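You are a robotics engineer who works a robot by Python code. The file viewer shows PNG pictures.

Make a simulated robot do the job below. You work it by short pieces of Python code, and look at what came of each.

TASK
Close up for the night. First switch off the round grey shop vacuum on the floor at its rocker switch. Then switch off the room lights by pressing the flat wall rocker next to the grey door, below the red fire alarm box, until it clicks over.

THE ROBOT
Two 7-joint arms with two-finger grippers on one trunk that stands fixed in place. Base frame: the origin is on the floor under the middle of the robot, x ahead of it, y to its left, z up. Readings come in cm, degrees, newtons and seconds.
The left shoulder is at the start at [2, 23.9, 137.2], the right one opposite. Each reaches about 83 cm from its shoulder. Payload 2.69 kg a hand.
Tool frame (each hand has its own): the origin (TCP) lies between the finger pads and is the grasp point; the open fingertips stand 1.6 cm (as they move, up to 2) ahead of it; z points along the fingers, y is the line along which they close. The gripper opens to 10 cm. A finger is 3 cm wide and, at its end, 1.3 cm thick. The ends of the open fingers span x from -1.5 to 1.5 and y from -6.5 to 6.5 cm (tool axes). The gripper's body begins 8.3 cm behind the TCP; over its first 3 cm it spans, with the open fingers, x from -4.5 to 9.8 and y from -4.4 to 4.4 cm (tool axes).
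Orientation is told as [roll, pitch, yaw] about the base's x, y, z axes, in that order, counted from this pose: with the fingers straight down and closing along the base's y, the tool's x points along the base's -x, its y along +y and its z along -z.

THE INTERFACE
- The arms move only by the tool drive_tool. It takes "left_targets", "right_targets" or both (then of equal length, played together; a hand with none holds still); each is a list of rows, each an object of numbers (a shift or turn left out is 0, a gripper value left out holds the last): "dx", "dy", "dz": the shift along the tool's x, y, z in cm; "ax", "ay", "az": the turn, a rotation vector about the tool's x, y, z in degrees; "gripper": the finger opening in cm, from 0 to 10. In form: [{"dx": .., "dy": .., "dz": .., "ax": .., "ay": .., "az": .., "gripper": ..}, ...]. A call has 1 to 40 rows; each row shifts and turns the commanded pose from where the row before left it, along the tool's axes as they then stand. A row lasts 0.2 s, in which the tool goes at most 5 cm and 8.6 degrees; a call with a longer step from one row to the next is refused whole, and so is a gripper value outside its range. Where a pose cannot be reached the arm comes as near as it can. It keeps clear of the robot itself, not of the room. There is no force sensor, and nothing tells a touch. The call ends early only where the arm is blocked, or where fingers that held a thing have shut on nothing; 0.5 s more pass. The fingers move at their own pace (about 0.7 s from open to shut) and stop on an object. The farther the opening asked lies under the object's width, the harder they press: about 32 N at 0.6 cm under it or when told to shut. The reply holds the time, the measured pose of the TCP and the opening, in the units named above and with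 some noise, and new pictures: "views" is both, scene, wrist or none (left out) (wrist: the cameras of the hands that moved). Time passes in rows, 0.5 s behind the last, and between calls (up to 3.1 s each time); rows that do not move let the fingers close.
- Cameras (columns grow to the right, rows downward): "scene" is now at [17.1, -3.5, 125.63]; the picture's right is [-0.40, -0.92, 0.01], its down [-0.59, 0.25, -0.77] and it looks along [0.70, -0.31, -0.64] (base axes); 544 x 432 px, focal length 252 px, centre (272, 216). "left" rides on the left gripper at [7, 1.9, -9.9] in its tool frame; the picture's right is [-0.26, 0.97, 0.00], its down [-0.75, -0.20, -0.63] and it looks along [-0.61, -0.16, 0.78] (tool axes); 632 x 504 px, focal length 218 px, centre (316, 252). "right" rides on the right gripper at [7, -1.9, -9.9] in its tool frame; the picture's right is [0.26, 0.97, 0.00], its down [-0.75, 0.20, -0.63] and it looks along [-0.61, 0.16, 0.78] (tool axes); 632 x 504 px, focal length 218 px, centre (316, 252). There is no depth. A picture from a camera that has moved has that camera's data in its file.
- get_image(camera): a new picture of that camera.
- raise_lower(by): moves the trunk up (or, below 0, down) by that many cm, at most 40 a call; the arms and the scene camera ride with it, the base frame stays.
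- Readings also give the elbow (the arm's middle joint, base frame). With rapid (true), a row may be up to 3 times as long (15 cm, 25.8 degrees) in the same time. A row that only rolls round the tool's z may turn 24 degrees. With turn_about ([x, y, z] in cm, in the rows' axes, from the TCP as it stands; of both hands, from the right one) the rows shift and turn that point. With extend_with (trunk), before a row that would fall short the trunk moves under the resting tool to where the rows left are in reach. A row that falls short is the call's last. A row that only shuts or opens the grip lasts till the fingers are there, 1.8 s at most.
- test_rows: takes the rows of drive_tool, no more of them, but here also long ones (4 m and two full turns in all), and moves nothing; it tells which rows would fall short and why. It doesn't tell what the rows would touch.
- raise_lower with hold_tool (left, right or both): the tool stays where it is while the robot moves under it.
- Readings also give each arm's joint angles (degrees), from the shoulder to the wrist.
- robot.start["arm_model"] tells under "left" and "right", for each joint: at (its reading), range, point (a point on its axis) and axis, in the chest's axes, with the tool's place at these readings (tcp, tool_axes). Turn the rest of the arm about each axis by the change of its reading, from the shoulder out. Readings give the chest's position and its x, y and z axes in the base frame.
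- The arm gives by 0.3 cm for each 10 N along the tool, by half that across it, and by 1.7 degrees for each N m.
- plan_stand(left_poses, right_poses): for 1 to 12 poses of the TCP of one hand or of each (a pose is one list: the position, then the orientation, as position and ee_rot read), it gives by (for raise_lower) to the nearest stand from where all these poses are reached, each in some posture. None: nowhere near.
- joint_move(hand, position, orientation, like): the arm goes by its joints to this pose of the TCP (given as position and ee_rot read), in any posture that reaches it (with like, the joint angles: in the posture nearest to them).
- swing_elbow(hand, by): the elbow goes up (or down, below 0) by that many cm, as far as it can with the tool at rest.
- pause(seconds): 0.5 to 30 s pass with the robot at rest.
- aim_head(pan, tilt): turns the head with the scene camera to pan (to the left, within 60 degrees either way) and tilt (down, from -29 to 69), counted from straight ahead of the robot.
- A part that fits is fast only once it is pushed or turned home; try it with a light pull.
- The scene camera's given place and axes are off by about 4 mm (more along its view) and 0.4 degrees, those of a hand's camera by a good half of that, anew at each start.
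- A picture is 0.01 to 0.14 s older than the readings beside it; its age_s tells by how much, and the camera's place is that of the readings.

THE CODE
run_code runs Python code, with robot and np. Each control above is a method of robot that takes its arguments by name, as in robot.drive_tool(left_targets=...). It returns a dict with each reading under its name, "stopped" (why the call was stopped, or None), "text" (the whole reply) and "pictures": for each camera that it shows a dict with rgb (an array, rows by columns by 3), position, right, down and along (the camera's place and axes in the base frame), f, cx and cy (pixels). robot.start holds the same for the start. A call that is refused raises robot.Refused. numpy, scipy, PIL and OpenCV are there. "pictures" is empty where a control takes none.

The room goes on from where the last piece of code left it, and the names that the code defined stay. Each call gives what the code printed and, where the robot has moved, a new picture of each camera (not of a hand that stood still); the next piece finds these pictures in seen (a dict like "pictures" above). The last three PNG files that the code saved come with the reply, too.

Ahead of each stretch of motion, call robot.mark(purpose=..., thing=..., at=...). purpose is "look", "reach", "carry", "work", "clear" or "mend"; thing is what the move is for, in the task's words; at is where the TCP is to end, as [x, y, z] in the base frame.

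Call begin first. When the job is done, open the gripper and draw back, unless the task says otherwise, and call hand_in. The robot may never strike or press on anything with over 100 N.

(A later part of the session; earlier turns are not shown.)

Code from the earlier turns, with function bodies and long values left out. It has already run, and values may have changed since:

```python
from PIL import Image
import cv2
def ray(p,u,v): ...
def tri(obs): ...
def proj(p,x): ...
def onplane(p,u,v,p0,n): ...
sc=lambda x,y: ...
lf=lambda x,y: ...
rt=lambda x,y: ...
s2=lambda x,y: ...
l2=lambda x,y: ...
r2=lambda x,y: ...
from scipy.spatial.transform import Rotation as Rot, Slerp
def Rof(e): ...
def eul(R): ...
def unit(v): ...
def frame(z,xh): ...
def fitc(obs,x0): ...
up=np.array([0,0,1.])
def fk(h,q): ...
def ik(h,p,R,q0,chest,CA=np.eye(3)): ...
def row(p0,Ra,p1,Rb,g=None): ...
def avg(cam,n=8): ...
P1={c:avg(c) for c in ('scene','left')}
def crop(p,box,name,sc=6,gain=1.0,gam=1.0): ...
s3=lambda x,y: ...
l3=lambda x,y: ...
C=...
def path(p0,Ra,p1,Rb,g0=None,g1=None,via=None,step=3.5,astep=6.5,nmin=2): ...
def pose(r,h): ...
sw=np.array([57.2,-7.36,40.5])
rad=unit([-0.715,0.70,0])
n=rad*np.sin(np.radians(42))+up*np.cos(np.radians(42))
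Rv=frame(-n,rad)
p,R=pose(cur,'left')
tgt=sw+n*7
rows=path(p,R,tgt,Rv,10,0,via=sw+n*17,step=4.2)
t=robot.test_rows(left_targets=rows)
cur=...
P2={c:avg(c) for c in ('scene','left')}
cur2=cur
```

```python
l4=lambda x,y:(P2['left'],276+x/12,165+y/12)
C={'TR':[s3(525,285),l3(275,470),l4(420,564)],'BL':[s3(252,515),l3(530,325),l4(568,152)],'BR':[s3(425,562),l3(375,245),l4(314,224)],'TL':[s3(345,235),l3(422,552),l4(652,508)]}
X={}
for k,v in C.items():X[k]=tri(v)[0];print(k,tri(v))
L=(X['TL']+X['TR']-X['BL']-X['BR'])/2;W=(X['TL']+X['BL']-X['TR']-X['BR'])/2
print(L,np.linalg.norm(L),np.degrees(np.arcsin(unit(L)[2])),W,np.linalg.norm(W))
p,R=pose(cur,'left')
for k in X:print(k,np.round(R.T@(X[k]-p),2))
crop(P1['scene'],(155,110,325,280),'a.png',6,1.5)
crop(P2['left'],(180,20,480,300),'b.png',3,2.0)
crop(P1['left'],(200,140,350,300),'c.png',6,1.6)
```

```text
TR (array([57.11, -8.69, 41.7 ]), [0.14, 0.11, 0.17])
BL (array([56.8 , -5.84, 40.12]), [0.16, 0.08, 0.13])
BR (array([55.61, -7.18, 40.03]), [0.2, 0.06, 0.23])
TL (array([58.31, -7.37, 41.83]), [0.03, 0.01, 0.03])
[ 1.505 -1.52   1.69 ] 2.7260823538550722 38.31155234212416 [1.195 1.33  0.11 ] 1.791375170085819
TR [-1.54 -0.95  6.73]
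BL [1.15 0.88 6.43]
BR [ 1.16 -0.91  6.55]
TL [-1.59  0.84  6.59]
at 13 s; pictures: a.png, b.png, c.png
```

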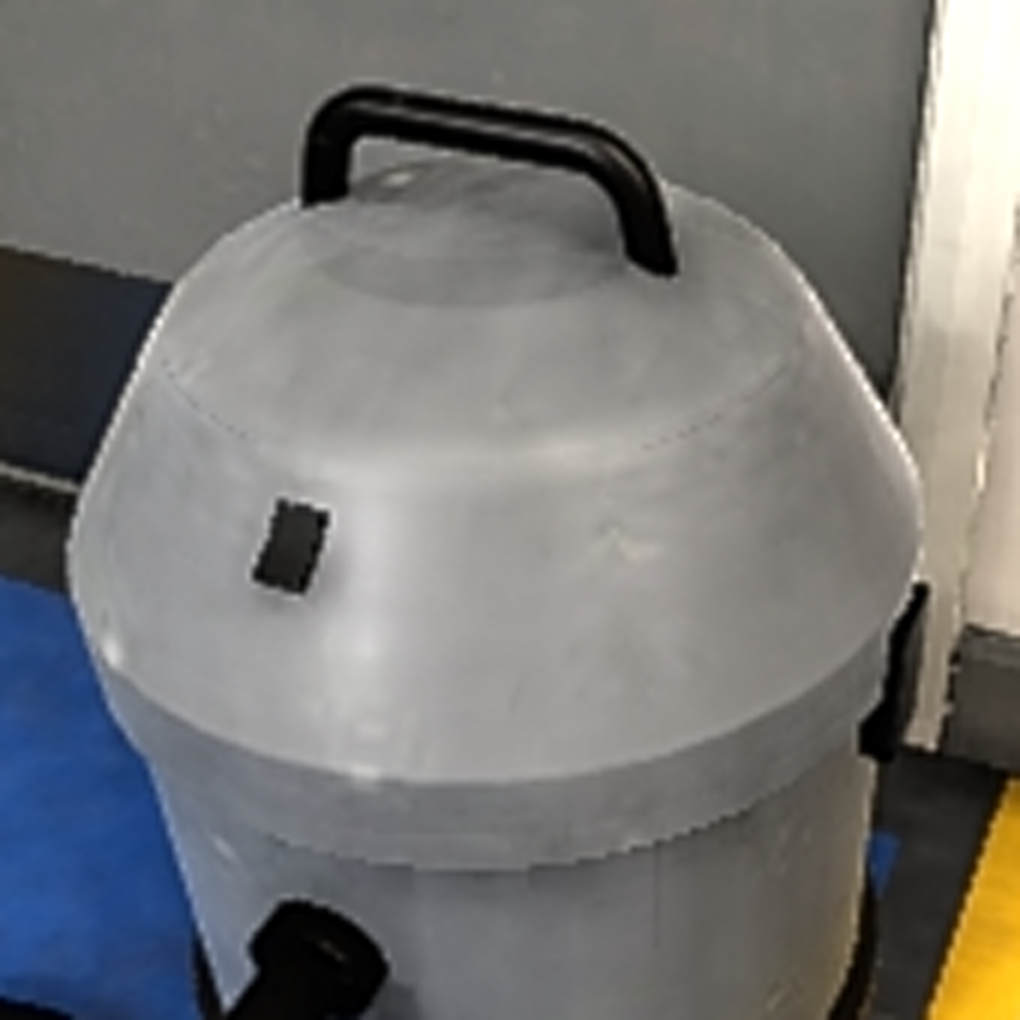

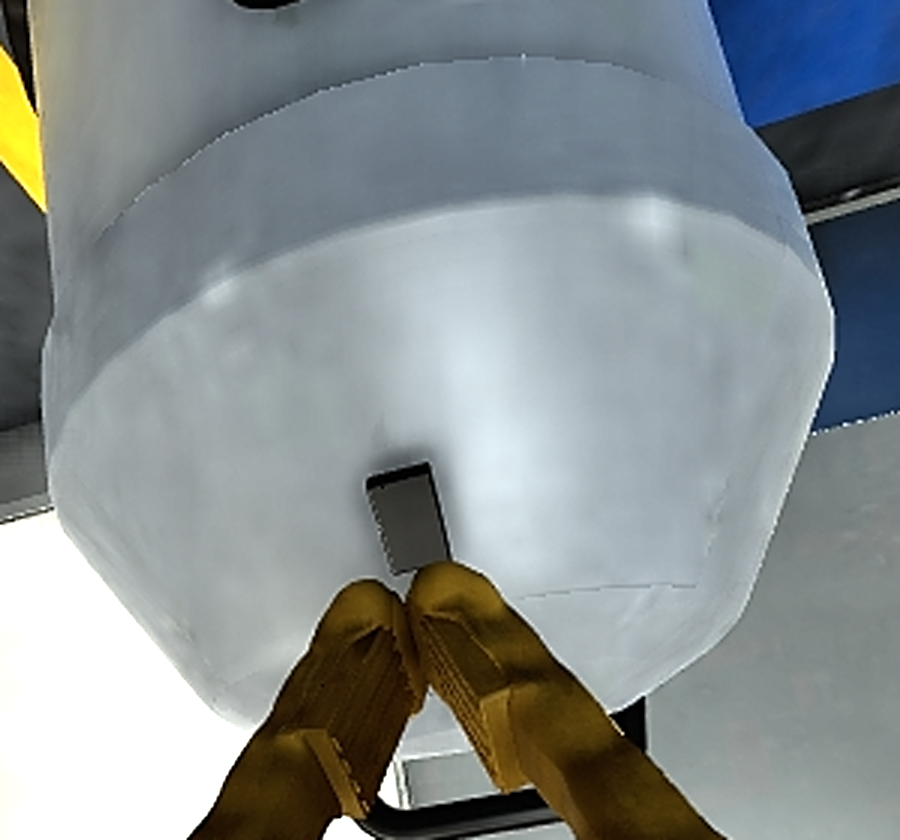

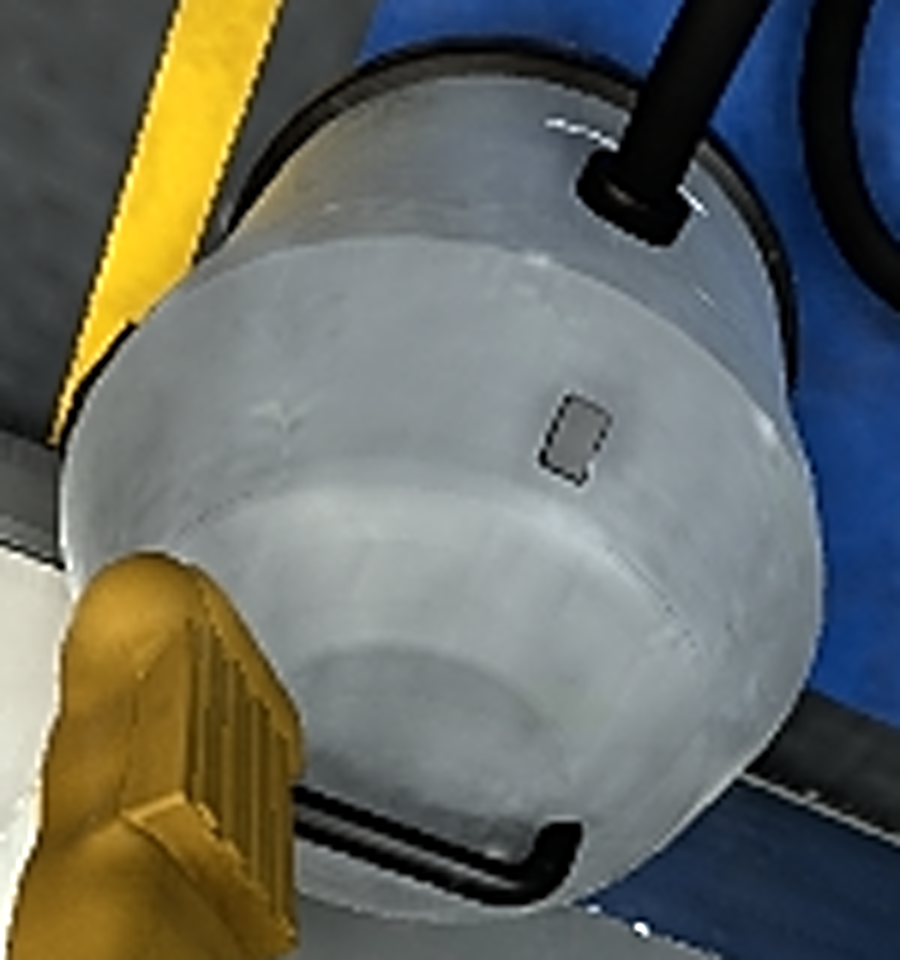

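```python
sa=lambda x,y:(P1['scene'],155+x/6,110+y/6)
lb=lambda x,y:(P2['left'],180+x/3,20+y/3)
lc=lambda x,y:(P1['left'],200+x/6,140+y/6)
rim=[sa(*a) for a in [(70,560),(110,665),(220,740),(370,780),(500,780),(660,755),(820,675),(920,530)]]+[lb(*a) for a in [(70,410),(130,340),(220,282),(380,218),(540,193),(655,198),(780,243),(833,315)]]+[lc(*a) for a in [(62,500),(130,335),(260,255),(400,236),(540,257),(680,330),(770,425),(823,570)]]
a=fitc(rim,[67,-17,33,17]);print(a)
mid=[sa(*a) for a in [(165,368),(210,415),(250,438),(650,445),(720,415),(780,368)]]+[lb(*a) for a in [(530,597),(600,587),(690,586)]]+[lc(*a) for a in [(190,525),(250,490),(620,560),(690,640)]]
b=fitc(mid,[67,-17,41,12]);print(b)
print('slope',np.degrees(np.arctan2(b[0][2]-a[0][2],a[0][3]-b[0][3])))
cen=a[0][:2]
d=unit([b[0][3]-a[0][3],b[0][2]-a[0][2]]);nn=np.array([d[1],-d[0]])
for k in X:
    rz=np.array([np.linalg.norm(X[k][:2]-cen),X[k][2]]);print(k,rz,(rz-[a[0][3],a[0][2]])@nn)
# finger outline in the tool frame
p,R=pose(cur2,'left')
for x,y in [(440,270),(480,272),(520,300),(538,345),(528,400),(505,460),(480,505),(430,530),(385,520),(362,480)]:
    print('scene y=-0.9',np.round(R.T@(onplane(P2['scene'],155+x/14,165+y/14,p+R@[0,-0.9,0],R[:,1])-p),2))
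for x,y in [(315,573),(630,503),(465,675)]:
    for xx in (1.0,1.3):print('hand',np.round(R.T@(onplane(*l4(x,y),p+R@[xx,0,0],R[:,0])-p),2))
```

```text
(array([ 66.76, -17.15,  34.43,  16.96]), array([ 0.03,  0.21,  0.27,  0.36,  0.2 ,  0.31,  0.12,  0.12, -0.32,
       -0.27, -0.32, -0.24, -0.22, -0.18, -0.13, -0.01, -0.22, -0.02,
        0.03, -0.03,  0.07,  0.05,  0.05,  0.15]))
(array([ 66.91, -17.28,  42.89,  12.05]), array([ 0.01,  0.01,  0.08,  0.14,  0.1 ,  0.  , -0.11,  0.05, -0.05,
       -0.19, -0.04, -0.07,  0.06]))
slope 59.87005268803599
TR [12.83331991 41.7       ] 0.08014910255720517
BL [15.07042468 40.12      ] 1.2218954662713783
BR [14.95738614 40.03      ] 1.078952995940081
TL [12.92481721 41.83      ] 0.22453929918431945
scene y=-0.9 [-1.22 -0.9  -0.94]
scene y=-0.9 [-1.42 -0.9  -0.2 ]
scene y=-0.9 [-1.35 -0.9   0.72]
scene y=-0.9 [-0.96 -0.9   1.35]
scene y=-0.9 [-0.29 -0.9   1.49]
scene y=-0.9 [ 0.5  -0.9   1.41]
scene y=-0.9 [ 1.12 -0.9   1.19]
scene y=-0.9 [ 1.63 -0.9   0.38]
scene y=-0.9 [ 1.71 -0.9  -0.51]
scene y=-0.9 [ 1.38 -0.9  -1.15]
hand [ 1.   -0.55  1.74]
hand [ 1.3  -0.43  1.15]
hand [1.   1.05 1.68]
hand [1.3  1.09 1.1 ]
hand [1.   0.22 0.42]
hand [ 1.3   0.31 -0.09]
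at 13 s; pictures: none, as the robot has not moved
```

```python
p,R=pose(cur2,'left')
way=np.array([[0,0,0],[0.7,-0.1,0.9],[1.6,-0.2,2.3],[2.05,-0.25,3.5],[2.05,-0.25,4.2],[1.98,-0.25,4.65],[1.91,-0.25,5.05],[1.85,-0.25,5.4]])
rows=[dict(dx=float(d[0]),dy=float(d[1]),dz=float(d[2])) for d in np.diff(way,axis=0)]
robot.mark(purpose='work',thing='rocker switch of the shop vacuum',at=list(map(float,p+R@way[-1])))
cur=robot.drive_tool(left_targets=rows);print(cur['text'])
print(R.T@(np.array(cur['left_position'])-p))
P3={c:avg(c,5) for c in ('scene','left')}
crop(P3['left'],(230,150,410,310),'a.png',5,2.4)
crop(P3['scene'],(155,165,225,225),'b.png',14,1.8)
```

```text
clock: 14.5
left_position: [55.07, -5.7, 40.58]
left_ee_rot: [-0.1, -42.0, -44.1]
left_opening: 0.0
left_joint angles: [86.0, 2.7, 45.6, 74.8, -151.4, -18.7, 88.9]
left_elbow: [34.14, 23.71, 76.97]
right_position: [40.04, -39.58, 77.56]
right_ee_rot: [0.2, 0.1, 0.1]
right_opening: 10.01
right_joint angles: [158.9, -3.2, -32.2, 102.6, 16.4, -61.1, -37.4]
right_elbow: [15.94, -23.64, 110.27]
left joints allow a turn about the tool's z of: [280.0, -180.0]
trunk travel left (down, up): [-3.9, 65.1]
chest position: [1.58, 0.01, 81.16]
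chest axes: [[0.9999, 0.0, -0.0173], [0.0, 1.0, 0.0], [0.0173, 0.0, 0.9999]]
head pan, tilt: [-23.8, 39.0]
[ 1.84244049 -0.22200441  5.1907251 ]
at 14 s; pictures: scene, left, a.png, b.png
```

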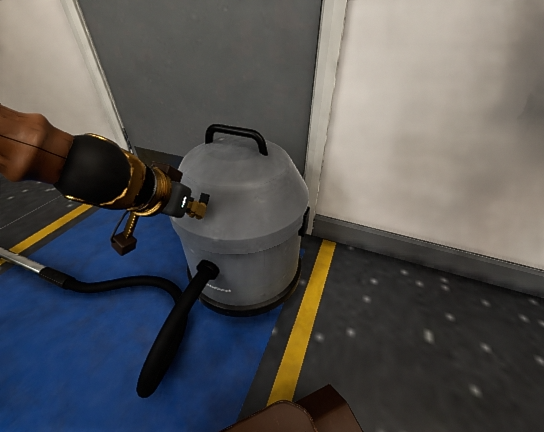

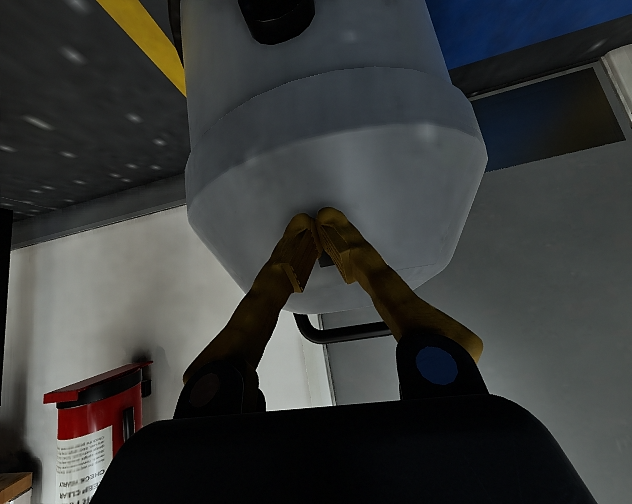

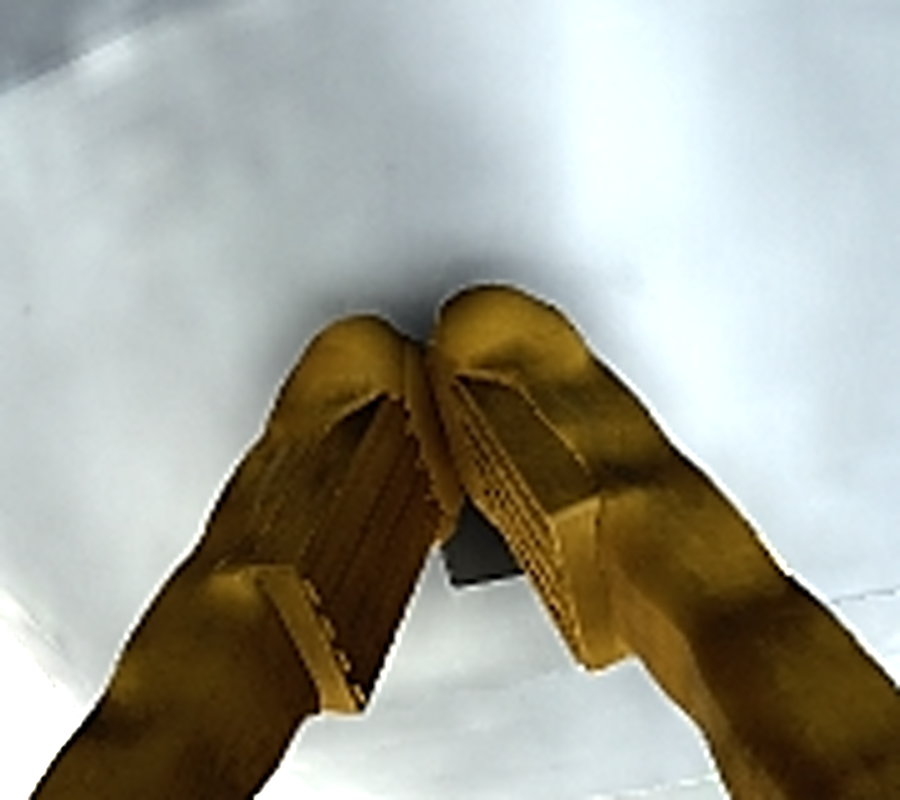

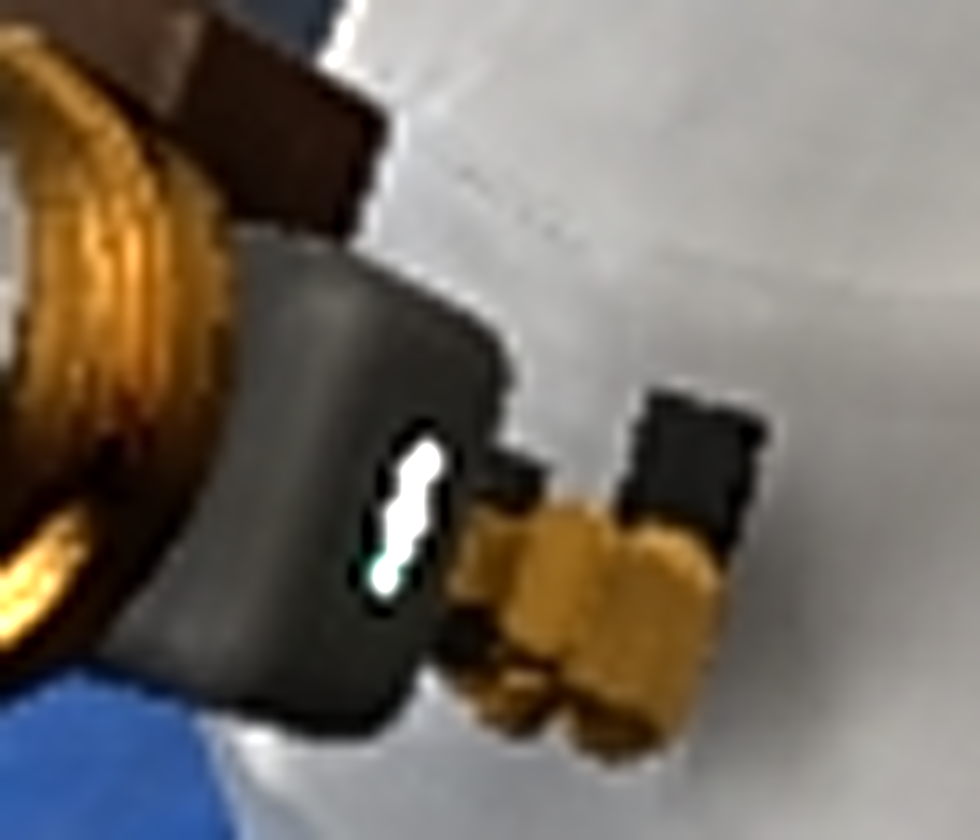

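```python
l5=lambda x,y:(P3['left'],230+x/5,150+y/5)
print((proj(P3['left'],X['TR'])-[230,150])*5,(proj(P2['left'],X['TR'])-[276,165])*12)
t=tri([l5(455,588),l4(420,564),l3(275,470)]);print(t,R.T@(t[0]-p))
t=tri([l5(455,588),l4(420,564)]);print(t,R.T@(t[0]-p))
t=tri([l3(275,470),l4(420,564)]);print(t,R.T@(t[0]-p))
g=robot.get_image(camera='left');print(g['text'])
print(R.T@(P3['left']['position']-P2['left']['position']))
print(np.round(P2['scene']['rgb'][190:204,196:213].mean(2)).astype(int))
print(np.round(P3['scene']['rgb'][190:204,196:213].mean(2)).astype(int))
print(P2['left']['rgb'][198:202,314:318].mean((0,1)),P3['left']['rgb'][260:264,323:327].mean((0,1)))
```

```text
[450.84162271 598.80448672] [401.77354397 548.21122064]
(array([57.14, -8.62, 41.68]), [0.12, 0.17, 0.09]) [-1.50842275 -0.87571025  6.72880319]
(array([57.81, -9.46, 41.46]), [0.01, 0.01]) [-2.15319191 -1.01114462  7.60563286]
(array([57.01, -8.52, 41.88]), [0.08, 0.08]) [-1.52115514 -0.89481596  6.47117388]
taken
[ 1.99979346 -0.31333769  5.33178634]
[[ 97  97  96  95  95  94  93  92  92  90  89  88  88  86  85  82  82]
 [ 95  96  95  95  96  96  97  96  93  91  90  89  88  86  84  82  81]
 [ 95  95  95  95  99  82  88 106 102  98  94  92  89  87  84  81  80]
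 [ 97  97  95  97 106  36  25  31  50  88  88  99  95  92  86  81  78]
 [ 97  95  95 101  95  30  22  22  22  29  25  33  54  76  89  82  79]
 [ 93  93  94 101  43  20  25  25  24  23  21  17   6  33  90  83  78]
 [ 89  91  94 104  42  22  24  24  24  24  23  22   0  34  89  82  78]
 [ 88  89  93  93  27  20  24  23  24  24  24  21  18  77  89  82  79]
 [ 90  90  96  90  29  22  24  23  23  24  24  23  16  76  85  82  81]
 [ 91  94  99  40  16  23  23  23  22  24  24  11  22  90  85  82  83]
 [ 91  95  89  23  18  22  22  21  21  23  24   1  31  87  83  83  84]
 [ 91  99  62  18  18  20  20  20  21  23  23  12  61  82  80  82  85]
 [ 93 105  31  13  18  16  17  18  20  23  16  20  83  79  80  83  87]
 [ 96  91  26  13  17  18  18  18  18  26   2  30  83  80  82  85  90]]
[[93 91 88 86 87 83 82 80 80 80 82 81 80 80 79 79 79]
 [90 90 87 84 84 84 82 82 80 80 80 79 79 78 79 77 78]
 [94 90 84 83 86 69 73 88 86 85 82 82 80 79 77 76 76]
 [93 89 86 85 92 28 17 23 45 74 75 88 86 82 77 76 75]
 [92 88 85 88 82 22 14 13 15 22 17 28 47 68 80 77 75]
 [87 86 87 91 37 11 16 16 15 14 12 10  4 28 81 76 74]
 [82 83 86 93 35 11 15 15 14 15 15 13  0 27 77 73 72]
 [81 81 84 84 20 11 15 14 14 15 15 13 13 64 75 70 70]
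 [81 81 87 80 21 12 16 14 14 15 15 14 11 60 70 66 67]
 [81 83 89 36  9 14 14 14 14 15 14  8 12 66 66 63 65]
 [73 83 76 17  7 13 12 13 12 14 14  0 18 63 60 59 62]
 [55 81 54  7  6 12  7  8 10 11 15  4 41 57 56 57 59]
 [52 51 56 17 24 45 26 17  9  6  8  8 51 52 53 54 56]
 [53 47 62 48 61 80 76 71 42 12  1 11 48 49 51 53 56]]
[29.7890625 29.578125  27.3671875] [15.4875 15.025  12.8125]
at 14 s; pictures: none, as the robot has not moved
```

```python
robot.mark(purpose='work',thing='rocker switch of the shop vacuum',at=list(map(float,p+R@[1.65,-0.25,5.8])))
cur=robot.drive_tool(left_targets=[dict(dx=-0.1,dz=0.2)]*2);print(cur['left_position'],cur['left_ee_rot'],cur['stopped'])
print(R.T@(np.array(cur['left_position'])-p))
P4={c:avg(c,5) for c in ('scene','left')}
print(R.T@(P4['left']['position']-P2['left']['position']))
crop(P4['left'],(230,150,410,310),'a.png',5,2.4)
crop(P4['scene'],(155,165,225,225),'b.png',14,1.8)
```

```text
[55.24, -5.91, 40.35] [0.0, -42.1, -44.0] None
[ 1.79701188 -0.25389414  5.54118093]
[ 1.90341427 -0.28104353  5.5530738 ]
at 15 s; pictures: scene, a.png, b.png
```

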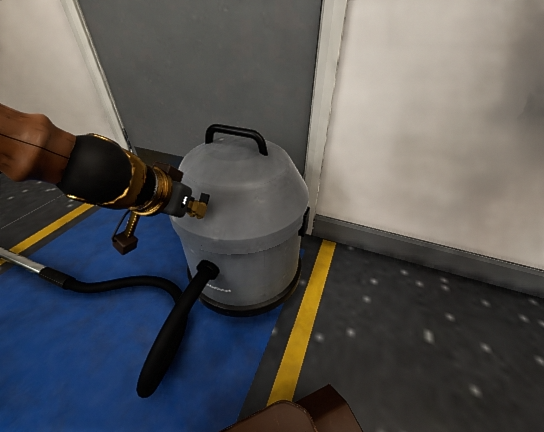

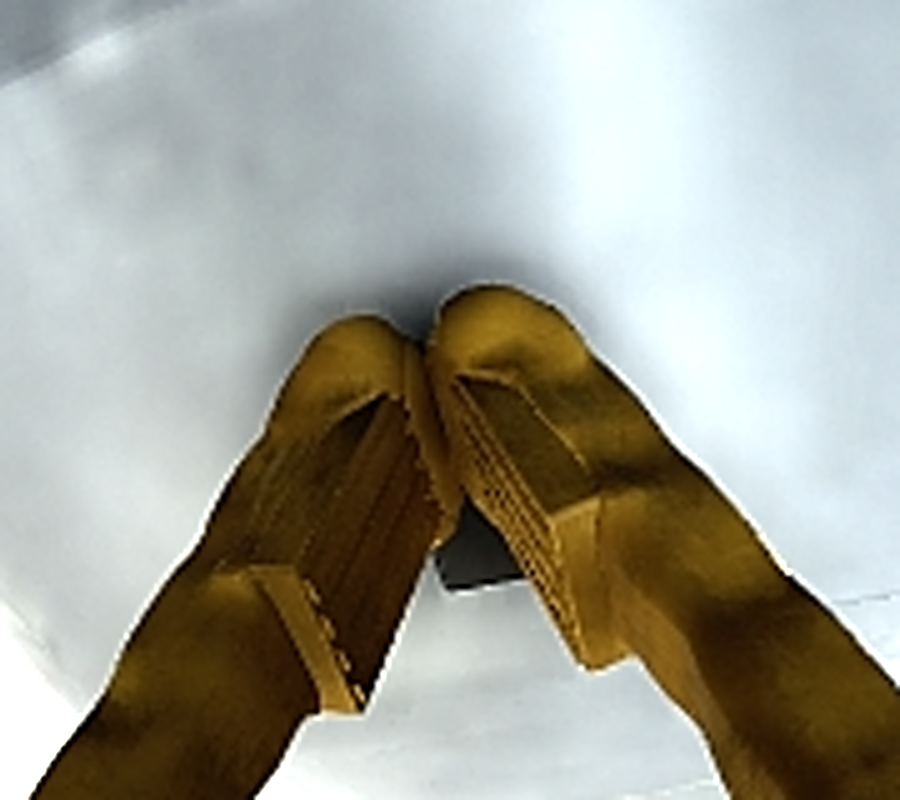

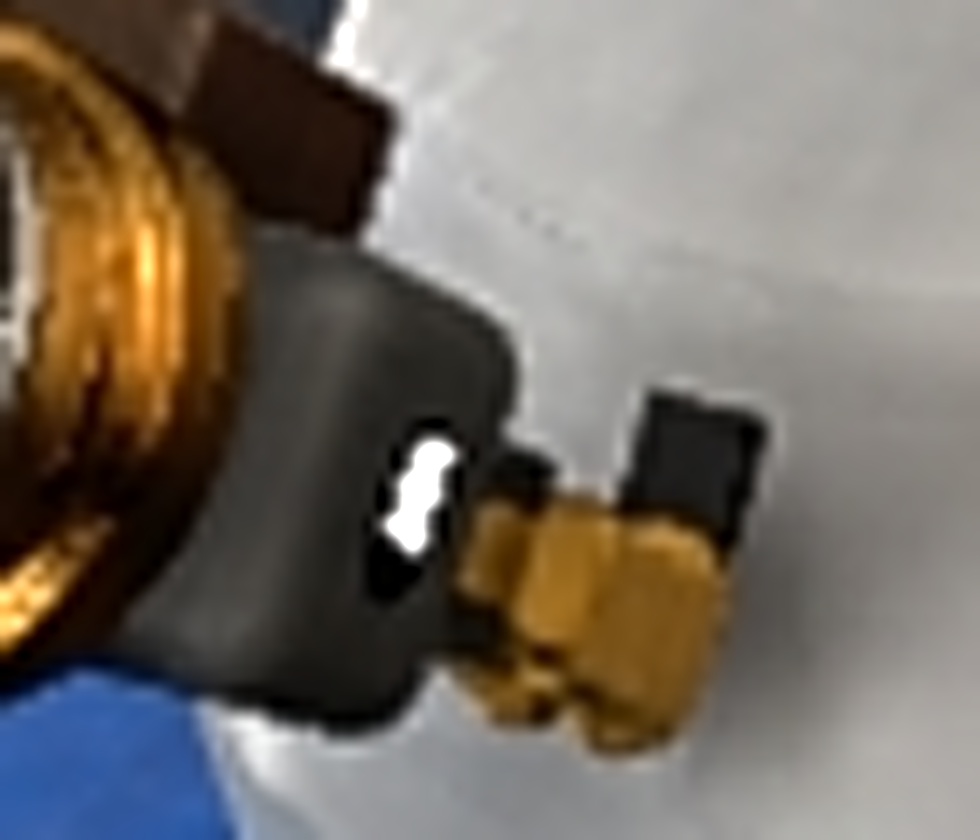

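```python
print(np.round(P4['scene']['rgb'][190:204,196:213].mean(2)).astype(int))
for P in (P3,P4):print((proj(P['left'],X['TR'])-[230,150])*5)
def shift(a,b,box):
    A=np.float32(a['rgb'][box[1]:box[3],box[0]:box[2]].mean(2));B=np.float32(b['rgb'][box[1]:box[3],box[0]:box[2]].mean(2))
    w=np.eye(2,3,dtype='float32');c,w=cv2.findTransformECC(A,B,w,cv2.MOTION_TRANSLATION);return np.round(w[:,2],2),round(c,3)
for P in (P3,P4):print('vac',shift(P2['scene'],P['scene'],(200,115,315,180)),'room',shift(P2['scene'],P['scene'],(315,200,400,300)))
print('finger',shift(P3['scene'],P4['scene'],(187,204,210,222)))
print('handle in hand cam',shift(P3['left'],P4['left'],(292,312,380,350)),'rocker',shift(P3['left'],P4['left'],(315,261,332,273)))
```

```text
[[94 91 88 86 84 83 82 80 80 79 80 78 79 78 77 77 78]
 [92 88 86 84 85 83 81 83 80 79 80 79 77 77 77 76 77]
 [93 90 86 85 86 69 78 90 87 83 80 79 78 78 77 75 75]
 [91 88 85 85 91 27 18 31 42 75 83 86 84 82 77 73 73]
 [90 88 84 88 77 21 13 15 14 21 21 28 42 68 81 76 74]
 [86 84 84 88 55 15 17 17 18 16 13 12  4 29 79 74 73]
 [81 82 84 92 37 12 16 17 17 18 17 15  1 24 79 74 71]
 [79 80 85 94 25 11 17 17 17 18 17 18  6 46 75 71 69]
 [82 81 84 78 21 13 17 17 16 17 18 18 11 58 70 67 67]
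 [85 84 89 36 11 15 17 16 17 17 18  8 14 66 63 63 64]
 [45 56 83 20  7 13 14 14 15 16 17  2 18 63 61 59 62]
 [35 39 35  9  8 12 14  9 10 14 17  6 42 57 56 57 58]
 [50 54 66 39 39 47 53 26 15 10 12  7 48 51 52 54 55]
 [50 51 59 44 58 70 73 70 61 28  2 10 47 49 50 53 55]]
[450.84162271 598.80448672]
[446.28882963 606.30757813]
vac (array([ 0.01, -0.02], dtype=float32), 0.999) room (array([0.01, 0.  ], dtype=float32), 1.0)
vac (array([-0.01,  0.12], dtype=float32), 0.998) room (array([-0.03,  0.11], dtype=float32), 1.0)
finger (array([ 0.55, -0.67], dtype=float32), 0.987)
handle in hand cam (array([-0.75,  1.05], dtype=float32), 0.996) rocker (array([-1.37,  0.37], dtype=float32), 0.913)
at 15 s; pictures: none, as the robot has not moved
```

```python
cur=robot.drive_tool(left_targets=[dict(dz=0.15)]*2);print(cur['left_position'],cur['left_ee_rot'],cur['stopped'],cur['left_opening'])
print(R.T@(np.array(cur['left_position'])-p))
P5={c:avg(c,5) for c in ('scene','left')}
print(R.T@(P5['left']['position']-P2['left']['position']))
crop(P5['left'],(230,150,410,310),'a.png',5,2.4)
crop(P5['scene'],(155,165,225,225),'b.png',14,1.8)
print('vac',shift(P2['scene'],P5['scene'],(200,115,315,180)),'room',shift(P2['scene'],P5['scene'],(315,200,400,300)))
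print((proj(P5['left'],X['TR'])-[230,150])*5)
```

```text
[55.24, -5.91, 40.34] [0.0, -42.1, -44.0] None 0.0
[ 1.80370318 -0.25388117  5.54861236]
[ 1.91146017 -0.27405009  5.57272972]
vac (array([-0.02,  0.27], dtype=float32), 0.992) room (array([-0.09,  0.25], dtype=float32), 0.999)
[446.12275538 606.30521704]
at 16 s; pictures: scene, a.png, b.png
```

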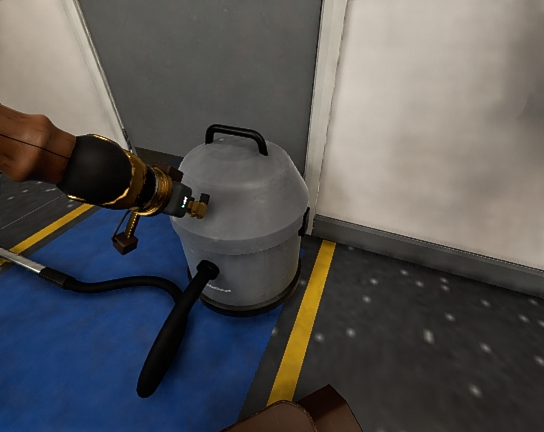

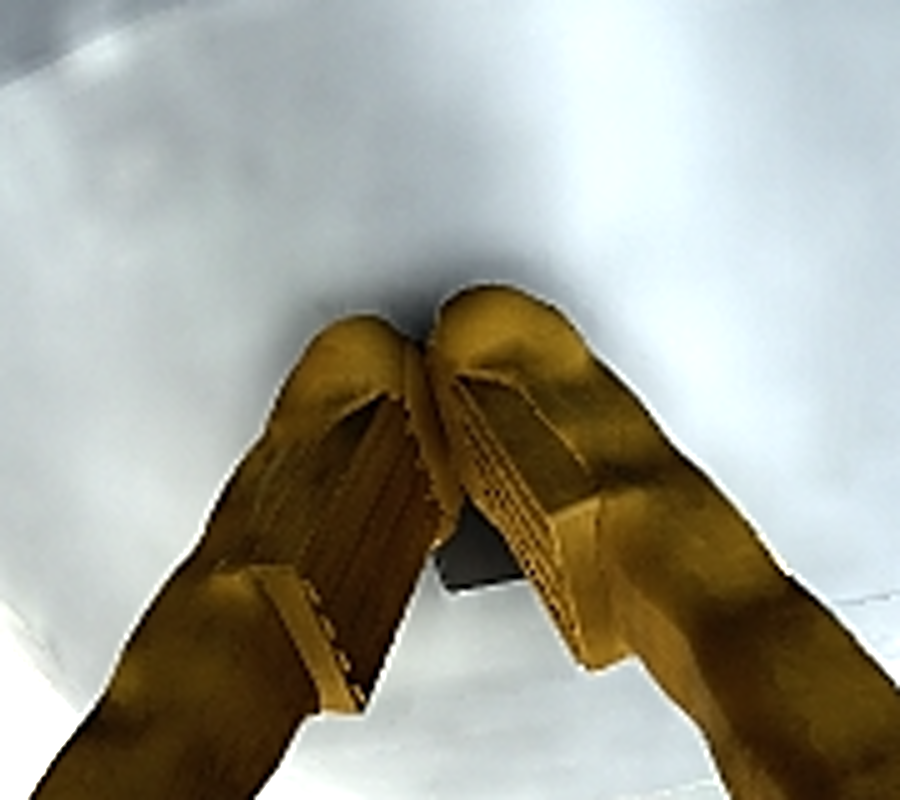

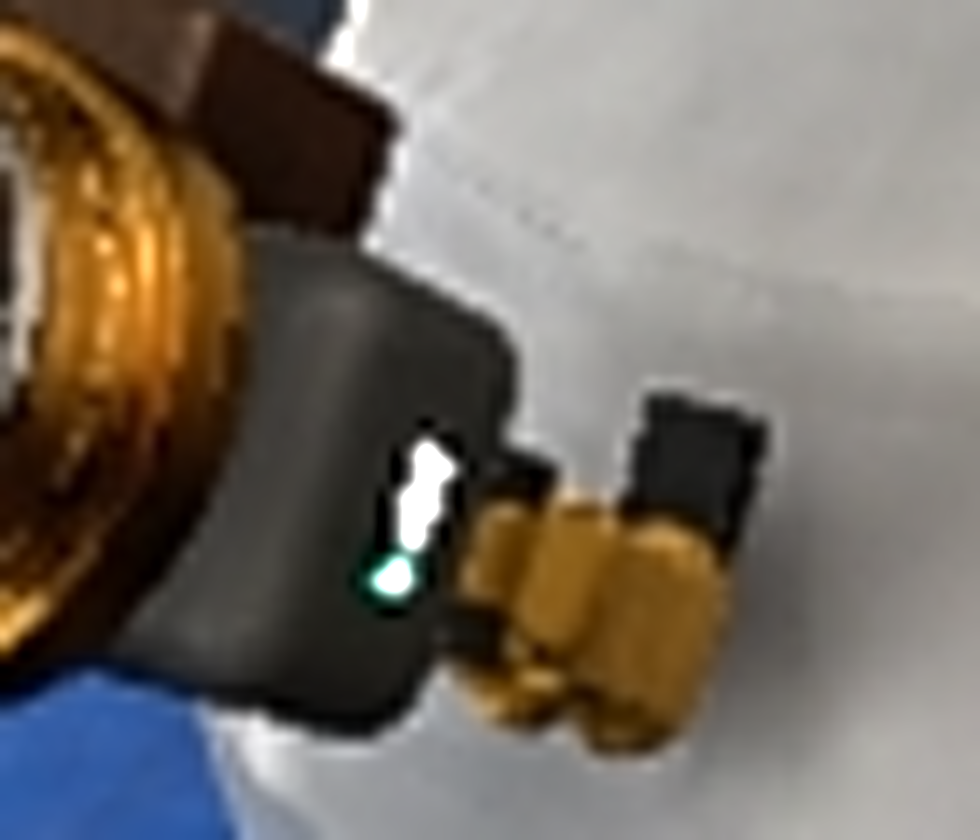

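```python
way=np.array([[1.65,-0.25,6.1],[1.65,-0.25,5.0],[1.2,0.3,3.6],[0.0,1.8,2.3],[-1.0,3.0,1.8]])
rows=[dict(dx=float(d[0]),dy=float(d[1]),dz=float(d[2])) for d in np.diff(way,axis=0)]
robot.mark(purpose='clear',thing='rocker switch of the shop vacuum',at=list(map(float,p+R@way[-1])))
cur=robot.drive_tool(left_targets=rows);print(cur['left_position'],cur['left_ee_rot'],cur['stopped'])
print(R.T@(np.array(cur['left_position'])-p))
P6={c:avg(c,8) for c in ('scene','left')};cur6=cur
u=proj(P6['left'],sw);print(u)
u0,v0=int(u[0])-40,int(u[1])-40;print(u0,v0)
crop(P6['left'],(u0,v0,u0+80,v0+80),'a.png',12,2.6)
crop(P6['scene'],(184,181,224,221),'b.png',20,1.6)
```

```text
[57.15, -3.25, 45.05] [0.0, -42.1, -44.0] None
[-0.99155897  2.97885427  1.72189954]
[274.23054293 197.68543258]
234 157
at 17 s; pictures: scene, left, a.png, b.png
```

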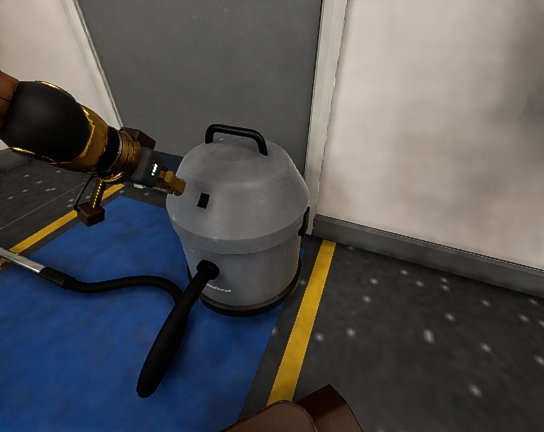

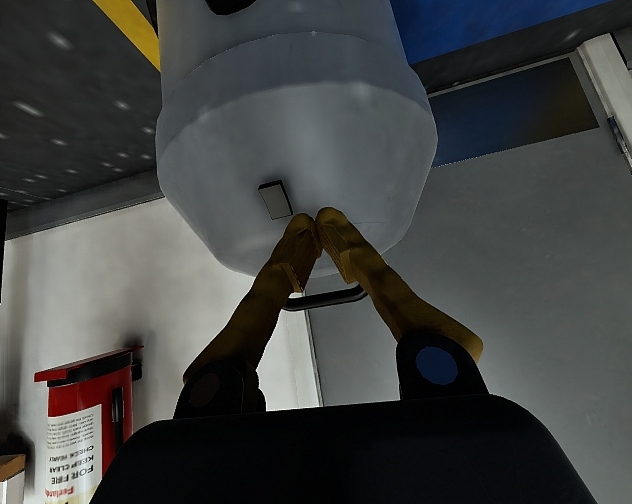

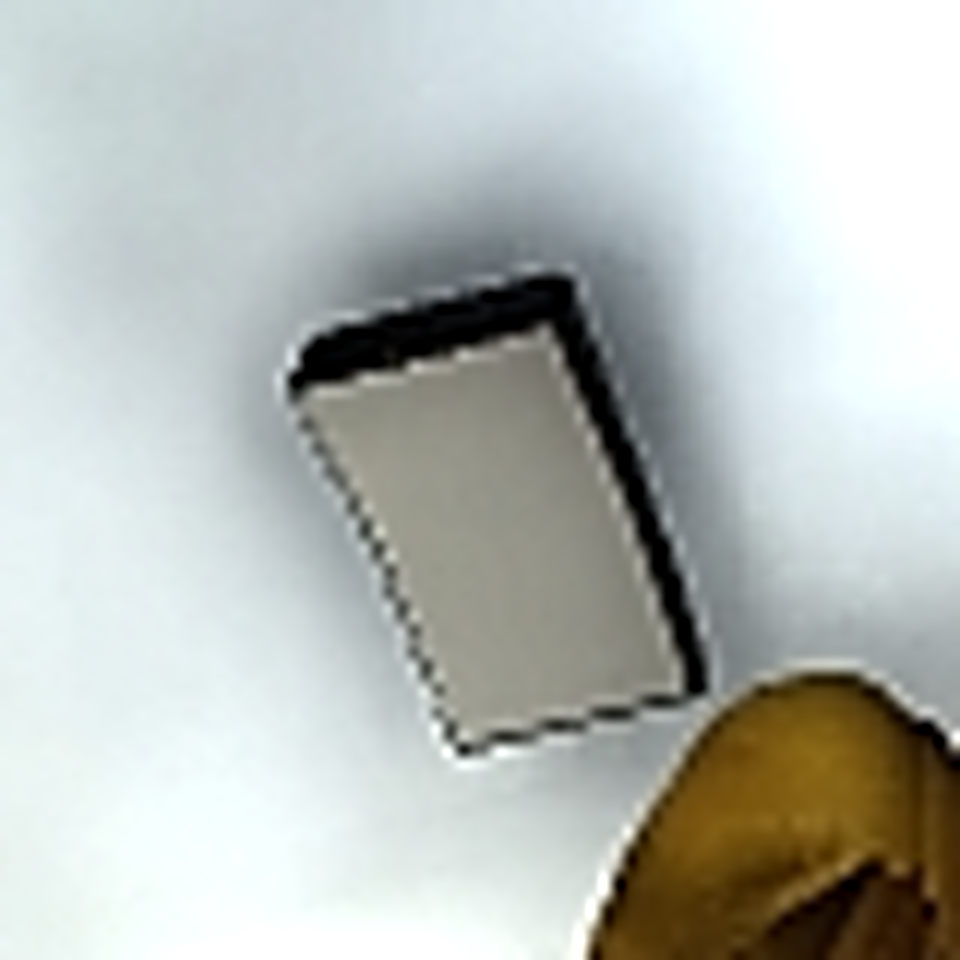

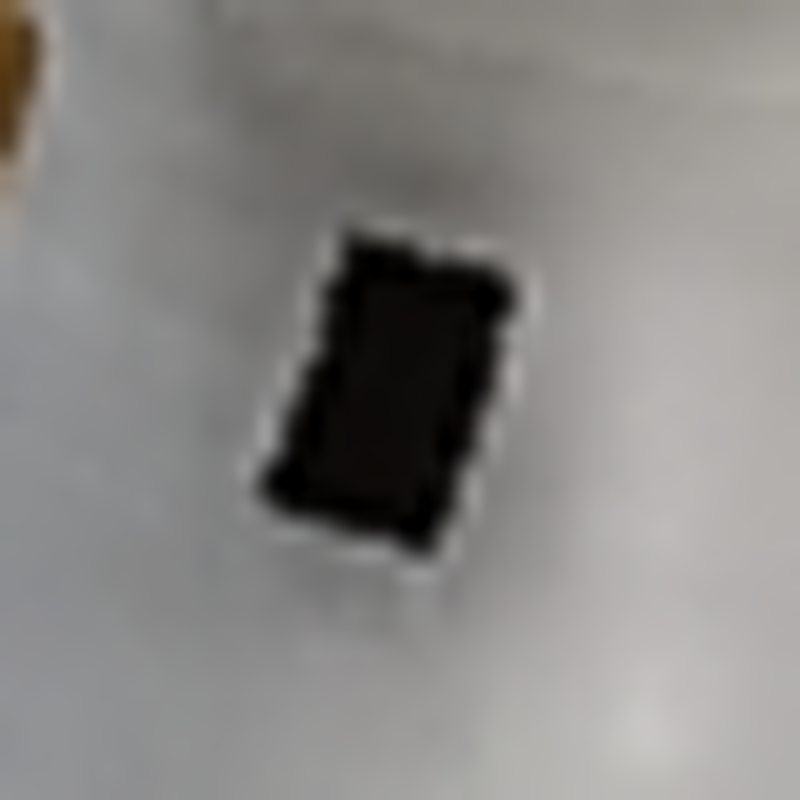

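```python
l6=lambda x,y:(P6['left'],234+x/12,157+y/12)
C={'TR':[l6(458,754),l4(420,562),l3(275,470),s3(520,285)],'BL':[l6(552,320),l4(565,152),l3(530,325),s3(252,515)],'BR':[l6(290,398),l4(314,224),l3(375,245),s3(425,562)],'TL':[l6(690,697),l4(645,508),l3(422,552),s3(345,235)],
'BLb':[l6(572,270),l4(565,105)],'BRb':[l6(312,340),l4(314,174)]}
for k,v in C.items():
    for m in (2,3,4):
        if m<=len(v):t=tri(v[:m]);print(k,m,np.round(R.T@(t[0]-p),2),t[1])
np.set_printoptions(linewidth=250)
print(np.round(P6['left']['rgb'][177:222,254:297].mean(2)).astype(int).tolist().__repr__().replace('],','\n').replace(',',''))
def cropn(p,box,name,sc=6,gain=1.0,gam=1.0):
    a=np.asarray(p['rgb']).astype('float32')[box[1]:box[3],box[0]:box[2]]
    a=cv2.resize(a,None,fx=sc,fy=sc,interpolation=cv2.INTER_NEAREST)
    a=255*(np.clip(a*gain,0,255)/255)**gam
    Image.fromarray(a.astype('uint8')).save(name)
cropn(P6['left'],(250,173,300,223),'a.png',18,3,0.6)
cropn(P2['left'],(292,168,342,218),'b.png',18,3,0.6)
crop(P6['scene'],(135,150,225,225),'c.png',11,1.8)
```

```text
TR 2 [-2.09 -0.97  7.52] [0.01, 0.01]
TR 3 [-1.56 -0.81  6.62] [0.17, 0.05, 0.17]
TR 4 [-1.58 -0.86  6.8 ] [0.2, 0.11, 0.17, 0.16]
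BL 2 [0.71 0.81 7.29] [0.0, 0.0]
BL 3 [1.08 0.96 6.31] [0.11, 0.09, 0.04]
BL 4 [1.12 0.93 6.46] [0.16, 0.12, 0.06, 0.2]
BR 2 [ 0.65 -0.95  7.34] [0.0, 0.0]
BR 3 [ 1.04 -0.77  6.4 ] [0.19, 0.05, 0.19]
BR 4 [ 1.09 -0.84  6.62] [0.25, 0.17, 0.15, 0.26]
TL 2 [-2.01  0.75  7.38] [0.01, 0.01]
TL 3 [-1.61  0.86  6.64] [0.08, 0.07, 0.03]
TL 4 [-1.6   0.86  6.65] [0.09, 0.07, 0.02, 0.03]
BLb 2 [0.72 0.83 8.09] [0.01, 0.01]
BRb 2 [ 0.66 -0.99  8.25] [0.0, 0.0]
[[78 78 77 76 74 73 71 69 66 65 62 59 58 56 54 53 52 51 50 49 47 48 46 52 50 52 52 54 54 56 57 60 64 65 68 73 75 78 83 86 86 89 90
 [77 77 75 75 72 71 69 66 64 61 58 55 53 51 49 48 46 45 44 46 45 45 44 48 47 50 50 51 49 52 50 56 59 62 66 70 74 77 83 84 86 88 89
 [76 76 75 73 71 69 66 65 62 57 55 50 49 47 43 45 44 43 42 43 41 41 45 53 58 44 43 55 48 49 50 51 54 56 64 67 72 76 81 84 86 88 89
 [76 74 73 72 69 68 65 63 60 56 52 49 46 44 43 43 42 43 44 49 52 53 26 16 0 0 0 12 52 46 47 50 53 56 61 66 71 76 81 83 86 87 90
 [76 74 73 70 67 67 64 60 58 55 51 47 45 43 42 48 50 50 26 22 0 0 0 3 6 5 0 3 52 44 45 47 51 54 57 64 69 74 81 82 84 87 88
 [75 72 71 70 66 65 63 60 56 54 52 52 52 53 26 21 3 0 0 3 7 4 5 5 3 2 0 4 32 45 41 46 49 52 56 62 67 73 79 82 85 86 88
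 [73 72 71 68 66 65 65 65 65 66 49 22 4 0 0 0 4 5 5 5 5 0 0 0 1 4 1 5 15 46 39 44 48 51 54 60 66 73 78 81 84 86 87
 [72 70 68 67 66 72 59 42 8 0 0 0 3 3 4 2 4 1 0 0 0 0 4 7 24 45 4 1 4 47 38 42 45 49 53 59 66 71 77 81 83 85 87
 [71 70 68 66 70 54 0 0 0 2 4 2 2 2 0 0 0 0 2 4 22 33 57 54 49 50 25 0 7 22 42 38 45 45 49 55 64 69 76 79 82 85 87
 [71 69 67 67 80 1 0 2 3 1 0 0 9 0 0 2 18 24 66 58 56 53 47 46 44 45 56 0 3 3 45 37 41 45 48 54 61 67 73 77 80 84 86
 [70 67 66 69 69 0 0 0 0 0 0 0 12 17 67 61 58 56 51 49 48 49 47 46 45 44 52 10 0 6 28 39 40 42 46 52 60 65 71 76 80 84 87
 [69 67 67 76 0 0 0 2 8 31 66 64 61 57 52 51 51 50 49 50 49 49 47 46 46 44 47 41 0 3 20 42 39 40 45 49 57 62 69 74 79 82 85
 [69 67 65 72 15 29 61 64 62 58 54 53 52 52 51 51 51 51 50 51 50 50 49 48 47 46 46 53 6 0 2 45 37 41 44 48 55 61 67 72 78 82 86
 [69 66 65 68 38 52 57 53 53 53 52 53 53 53 52 52 52 52 52 52 51 51 50 49 48 46 45 49 32 0 3 27 39 39 41 46 53 59 66 72 76 80 85
 [69 66 65 64 67 49 56 54 54 53 53 53 54 53 53 54 54 54 53 53 52 52 51 50 50 48 46 47 57 0 0 18 42 39 42 47 53 58 65 70 75 80 84
 [70 66 65 63 62 33 46 56 54 54 54 54 55 55 54 55 55 54 54 54 53 53 52 52 51 49 47 47 52 27 0 1 47 40 40 45 50 56 63 69 74 79 83
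 [70 66 65 63 61 65 47 60 58 56 55 56 56 56 56 56 56 55 56 55 54 54 54 52 51 50 49 47 48 60 0 0 29 43 41 44 50 56 62 67 73 78 82
 [72 68 65 63 61 65 35 46 58 57 57 57 57 56 56 56 56 57 56 55 55 54 54 53 52 51 50 49 48 55 14 0 0 51 43 46 50 55 60 65 71 77 81
 [73 70 67 64 62 63 67 44 61 60 58 58 58 58 57 57 57 56 56 56 55 54 55 53 52 52 51 50 49 51 45 0 0 29 45 46 49 52 58 64 70 75 80
 [75 72 69 66 64 63 65 39 43 61 60 59 58 58 58 57 58 57 56 56 55 56 54 54 54 53 52 51 50 50 59 8 0 19 51 45 49 53 57 62 68 73 79
 [77 74 71 68 66 63 63 67 39 62 61 59 59 58 58 57 58 57 56 56 55 55 55 54 54 53 52 51 50 49 53 37 0 0 54 45 48 51 56 59 66 72 79
 [78 75 73 70 67 65 63 64 66 38 60 59 58 58 57 57 57 58 56 56 56 55 55 55 55 53 52 52 50 50 50 61 0 0 31 48 48 51 55 58 64 69 78
 [79 77 75 72 69 66 64 64 65 32 68 61 59 58 58 58 57 58 57 56 56 55 56 55 54 54 53 53 52 51 49 56 24 0 19 54 48 51 55 58 63 67 76
 [81 79 76 74 71 69 67 63 62 68 33 63 58 58 58 58 58 57 57 56 56 56 56 55 55 54 54 54 52 51 49 52 49 0 0 59 50 52 54 57 62 66 72
 [82 80 78 76 73 70 68 65 62 67 26 75 61 59 58 58 58 58 58 57 57 56 56 56 55 55 55 53 52 51 50 50 59 3 0 33 53 51 54 57 59 63 70
 [83 81 79 77 75 72 69 66 63 66 69 27 60 58 58 58 58 58 57 58 57 57 56 56 56 56 54 54 53 52 50 49 54 27 0 0 60 51 53 56 58 61 68
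 [84 82 80 78 76 73 71 68 65 64 66 38 75 59 58 58 58 58 58 57 57 57 56 57 56 55 55 55 53 52 51 49 51 53 0 0 47 53 53 55 56 58 65
 [85 83 82 80 78 76 72 69 67 65 66 70 30 61 58 58 56 58 57 57 58 57 56 56 56 56 55 55 54 53 51 49 50 58 3 0 28 57 52 54 56 58 64
 [85 84 82 81 78 77 74 71 69 67 65 70 42 62 58 58 58 58 58 58 57 58 57 56 57 56 55 54 54 53 52 50 48 54 27 0 0 61 52 53 55 56 62
 [86 85 83 83 80 79 76 73 70 68 66 68 36 62 60 58 57 58 57 58 57 57 56 56 56 55 56 54 54 53 52 50 49 51 53 0 0 48 52 52 54 56 61
 [87 86 85 83 83 80 78 75 72 70 68 68 73 30 60 58 58 58 58 58 57 58 56 56 56 56 55 55 54 53 52 50 49 49 58 4 0 37 56 50 52 53 58
 [88 86 86 85 84 82 79 77 74 72 70 67 71 40 72 58 58 58 58 58 57 58 56 56 56 55 55 54 54 54 52 51 50 48 54 28 0 11 59 50 52 53 56
 [88 87 87 86 84 83 81 78 76 73 71 68 67 73 33 61 58 58 59 59 58 58 57 56 56 56 56 54 54 53 52 51 50 49 51 54 0 0 61 48 50 52 54
 [88 88 87 87 86 84 82 80 77 75 73 71 69 74 51 62 59 58 58 59 58 57 58 56 56 56 55 55 55 54 52 52 51 49 49 57 6 0 35 54 50 51 53
 [89 88 87 88 87 85 83 80 80 77 75 73 71 74 38 62 61 60 59 58 58 58 57 58 56 56 56 56 54 55 53 52 51 50 48 53 30 0 23 56 50 50 52
 [90 89 88 88 88 86 84 83 81 78 75 75 72 72 79 27 61 59 59 59 58 58 58 57 57 56 56 55 55 55 54 52 51 50 48 50 53 0 9 58 52 50 52
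 [90 90 90 89 89 87 85 83 82 80 78 75 72 72 77 42 71 60 59 60 58 58 57 57 58 56 56 56 55 54 52 49 51 49 48 49 56 4 7 60 51 50 54
 [92 91 90 89 89 88 87 84 83 82 78 77 75 74 74 84 36 62 59 59 60 58 58 57 58 56 57 55 54 54 53 51 53 53 53 54 57 5 6 56 50 54 41
 [92 92 91 90 90 88 87 85 84 83 81 78 75 74 74 79 68 61 60 60 59 57 57 57 57 56 57 55 56 59 59 57 53 32 12 12 25 41 63 53 57 34 23
 [92 92 92 90 91 89 88 86 85 84 81 79 76 77 75 81 42 66 59 60 59 58 60 57 61 61 63 61 61 29 14 11 22 57 65 65 64 60 61 53 19 21 25
 [94 93 92 91 91 90 88 86 85 85 83 81 78 78 77 79 90 30 60 63 63 65 65 63 50 28 12 24 28 64 64 63 62 56 58 59 59 59 57 16 21 25 26
 [93 94 93 91 91 90 88 88 87 86 85 83 80 80 80 78 86 34 73 64 44 20 16 27 41 71 75 73 63 60 58 59 55 57 57 58 59 66 22 18 25 26 30
 [93 94 93 92 92 90 90 89 87 86 86 84 82 81 82 80 83 95 12 36 46 92 89 80 75 71 67 67 60 61 60 62 58 58 59 60 63 35 17 22 23 23 24
 [95 94 93 93 92 91 90 90 89 86 86 86 83 83 82 81 80 86 91 90 86 81 76 77 72 70 68 67 64 63 62 61 59 58 60 61 61 15 23 23 25 24 26
 [95 95 94 94 93 92 91 91 90 88 87 86 86 85 83 84 82 84 83 84 80 80 78 79 75 73 70 68 66 65 65 63 63 62 62 67 30 21 25 25 28 27 28]]
at 17 s; pictures: a.png, b.png, c.png
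```

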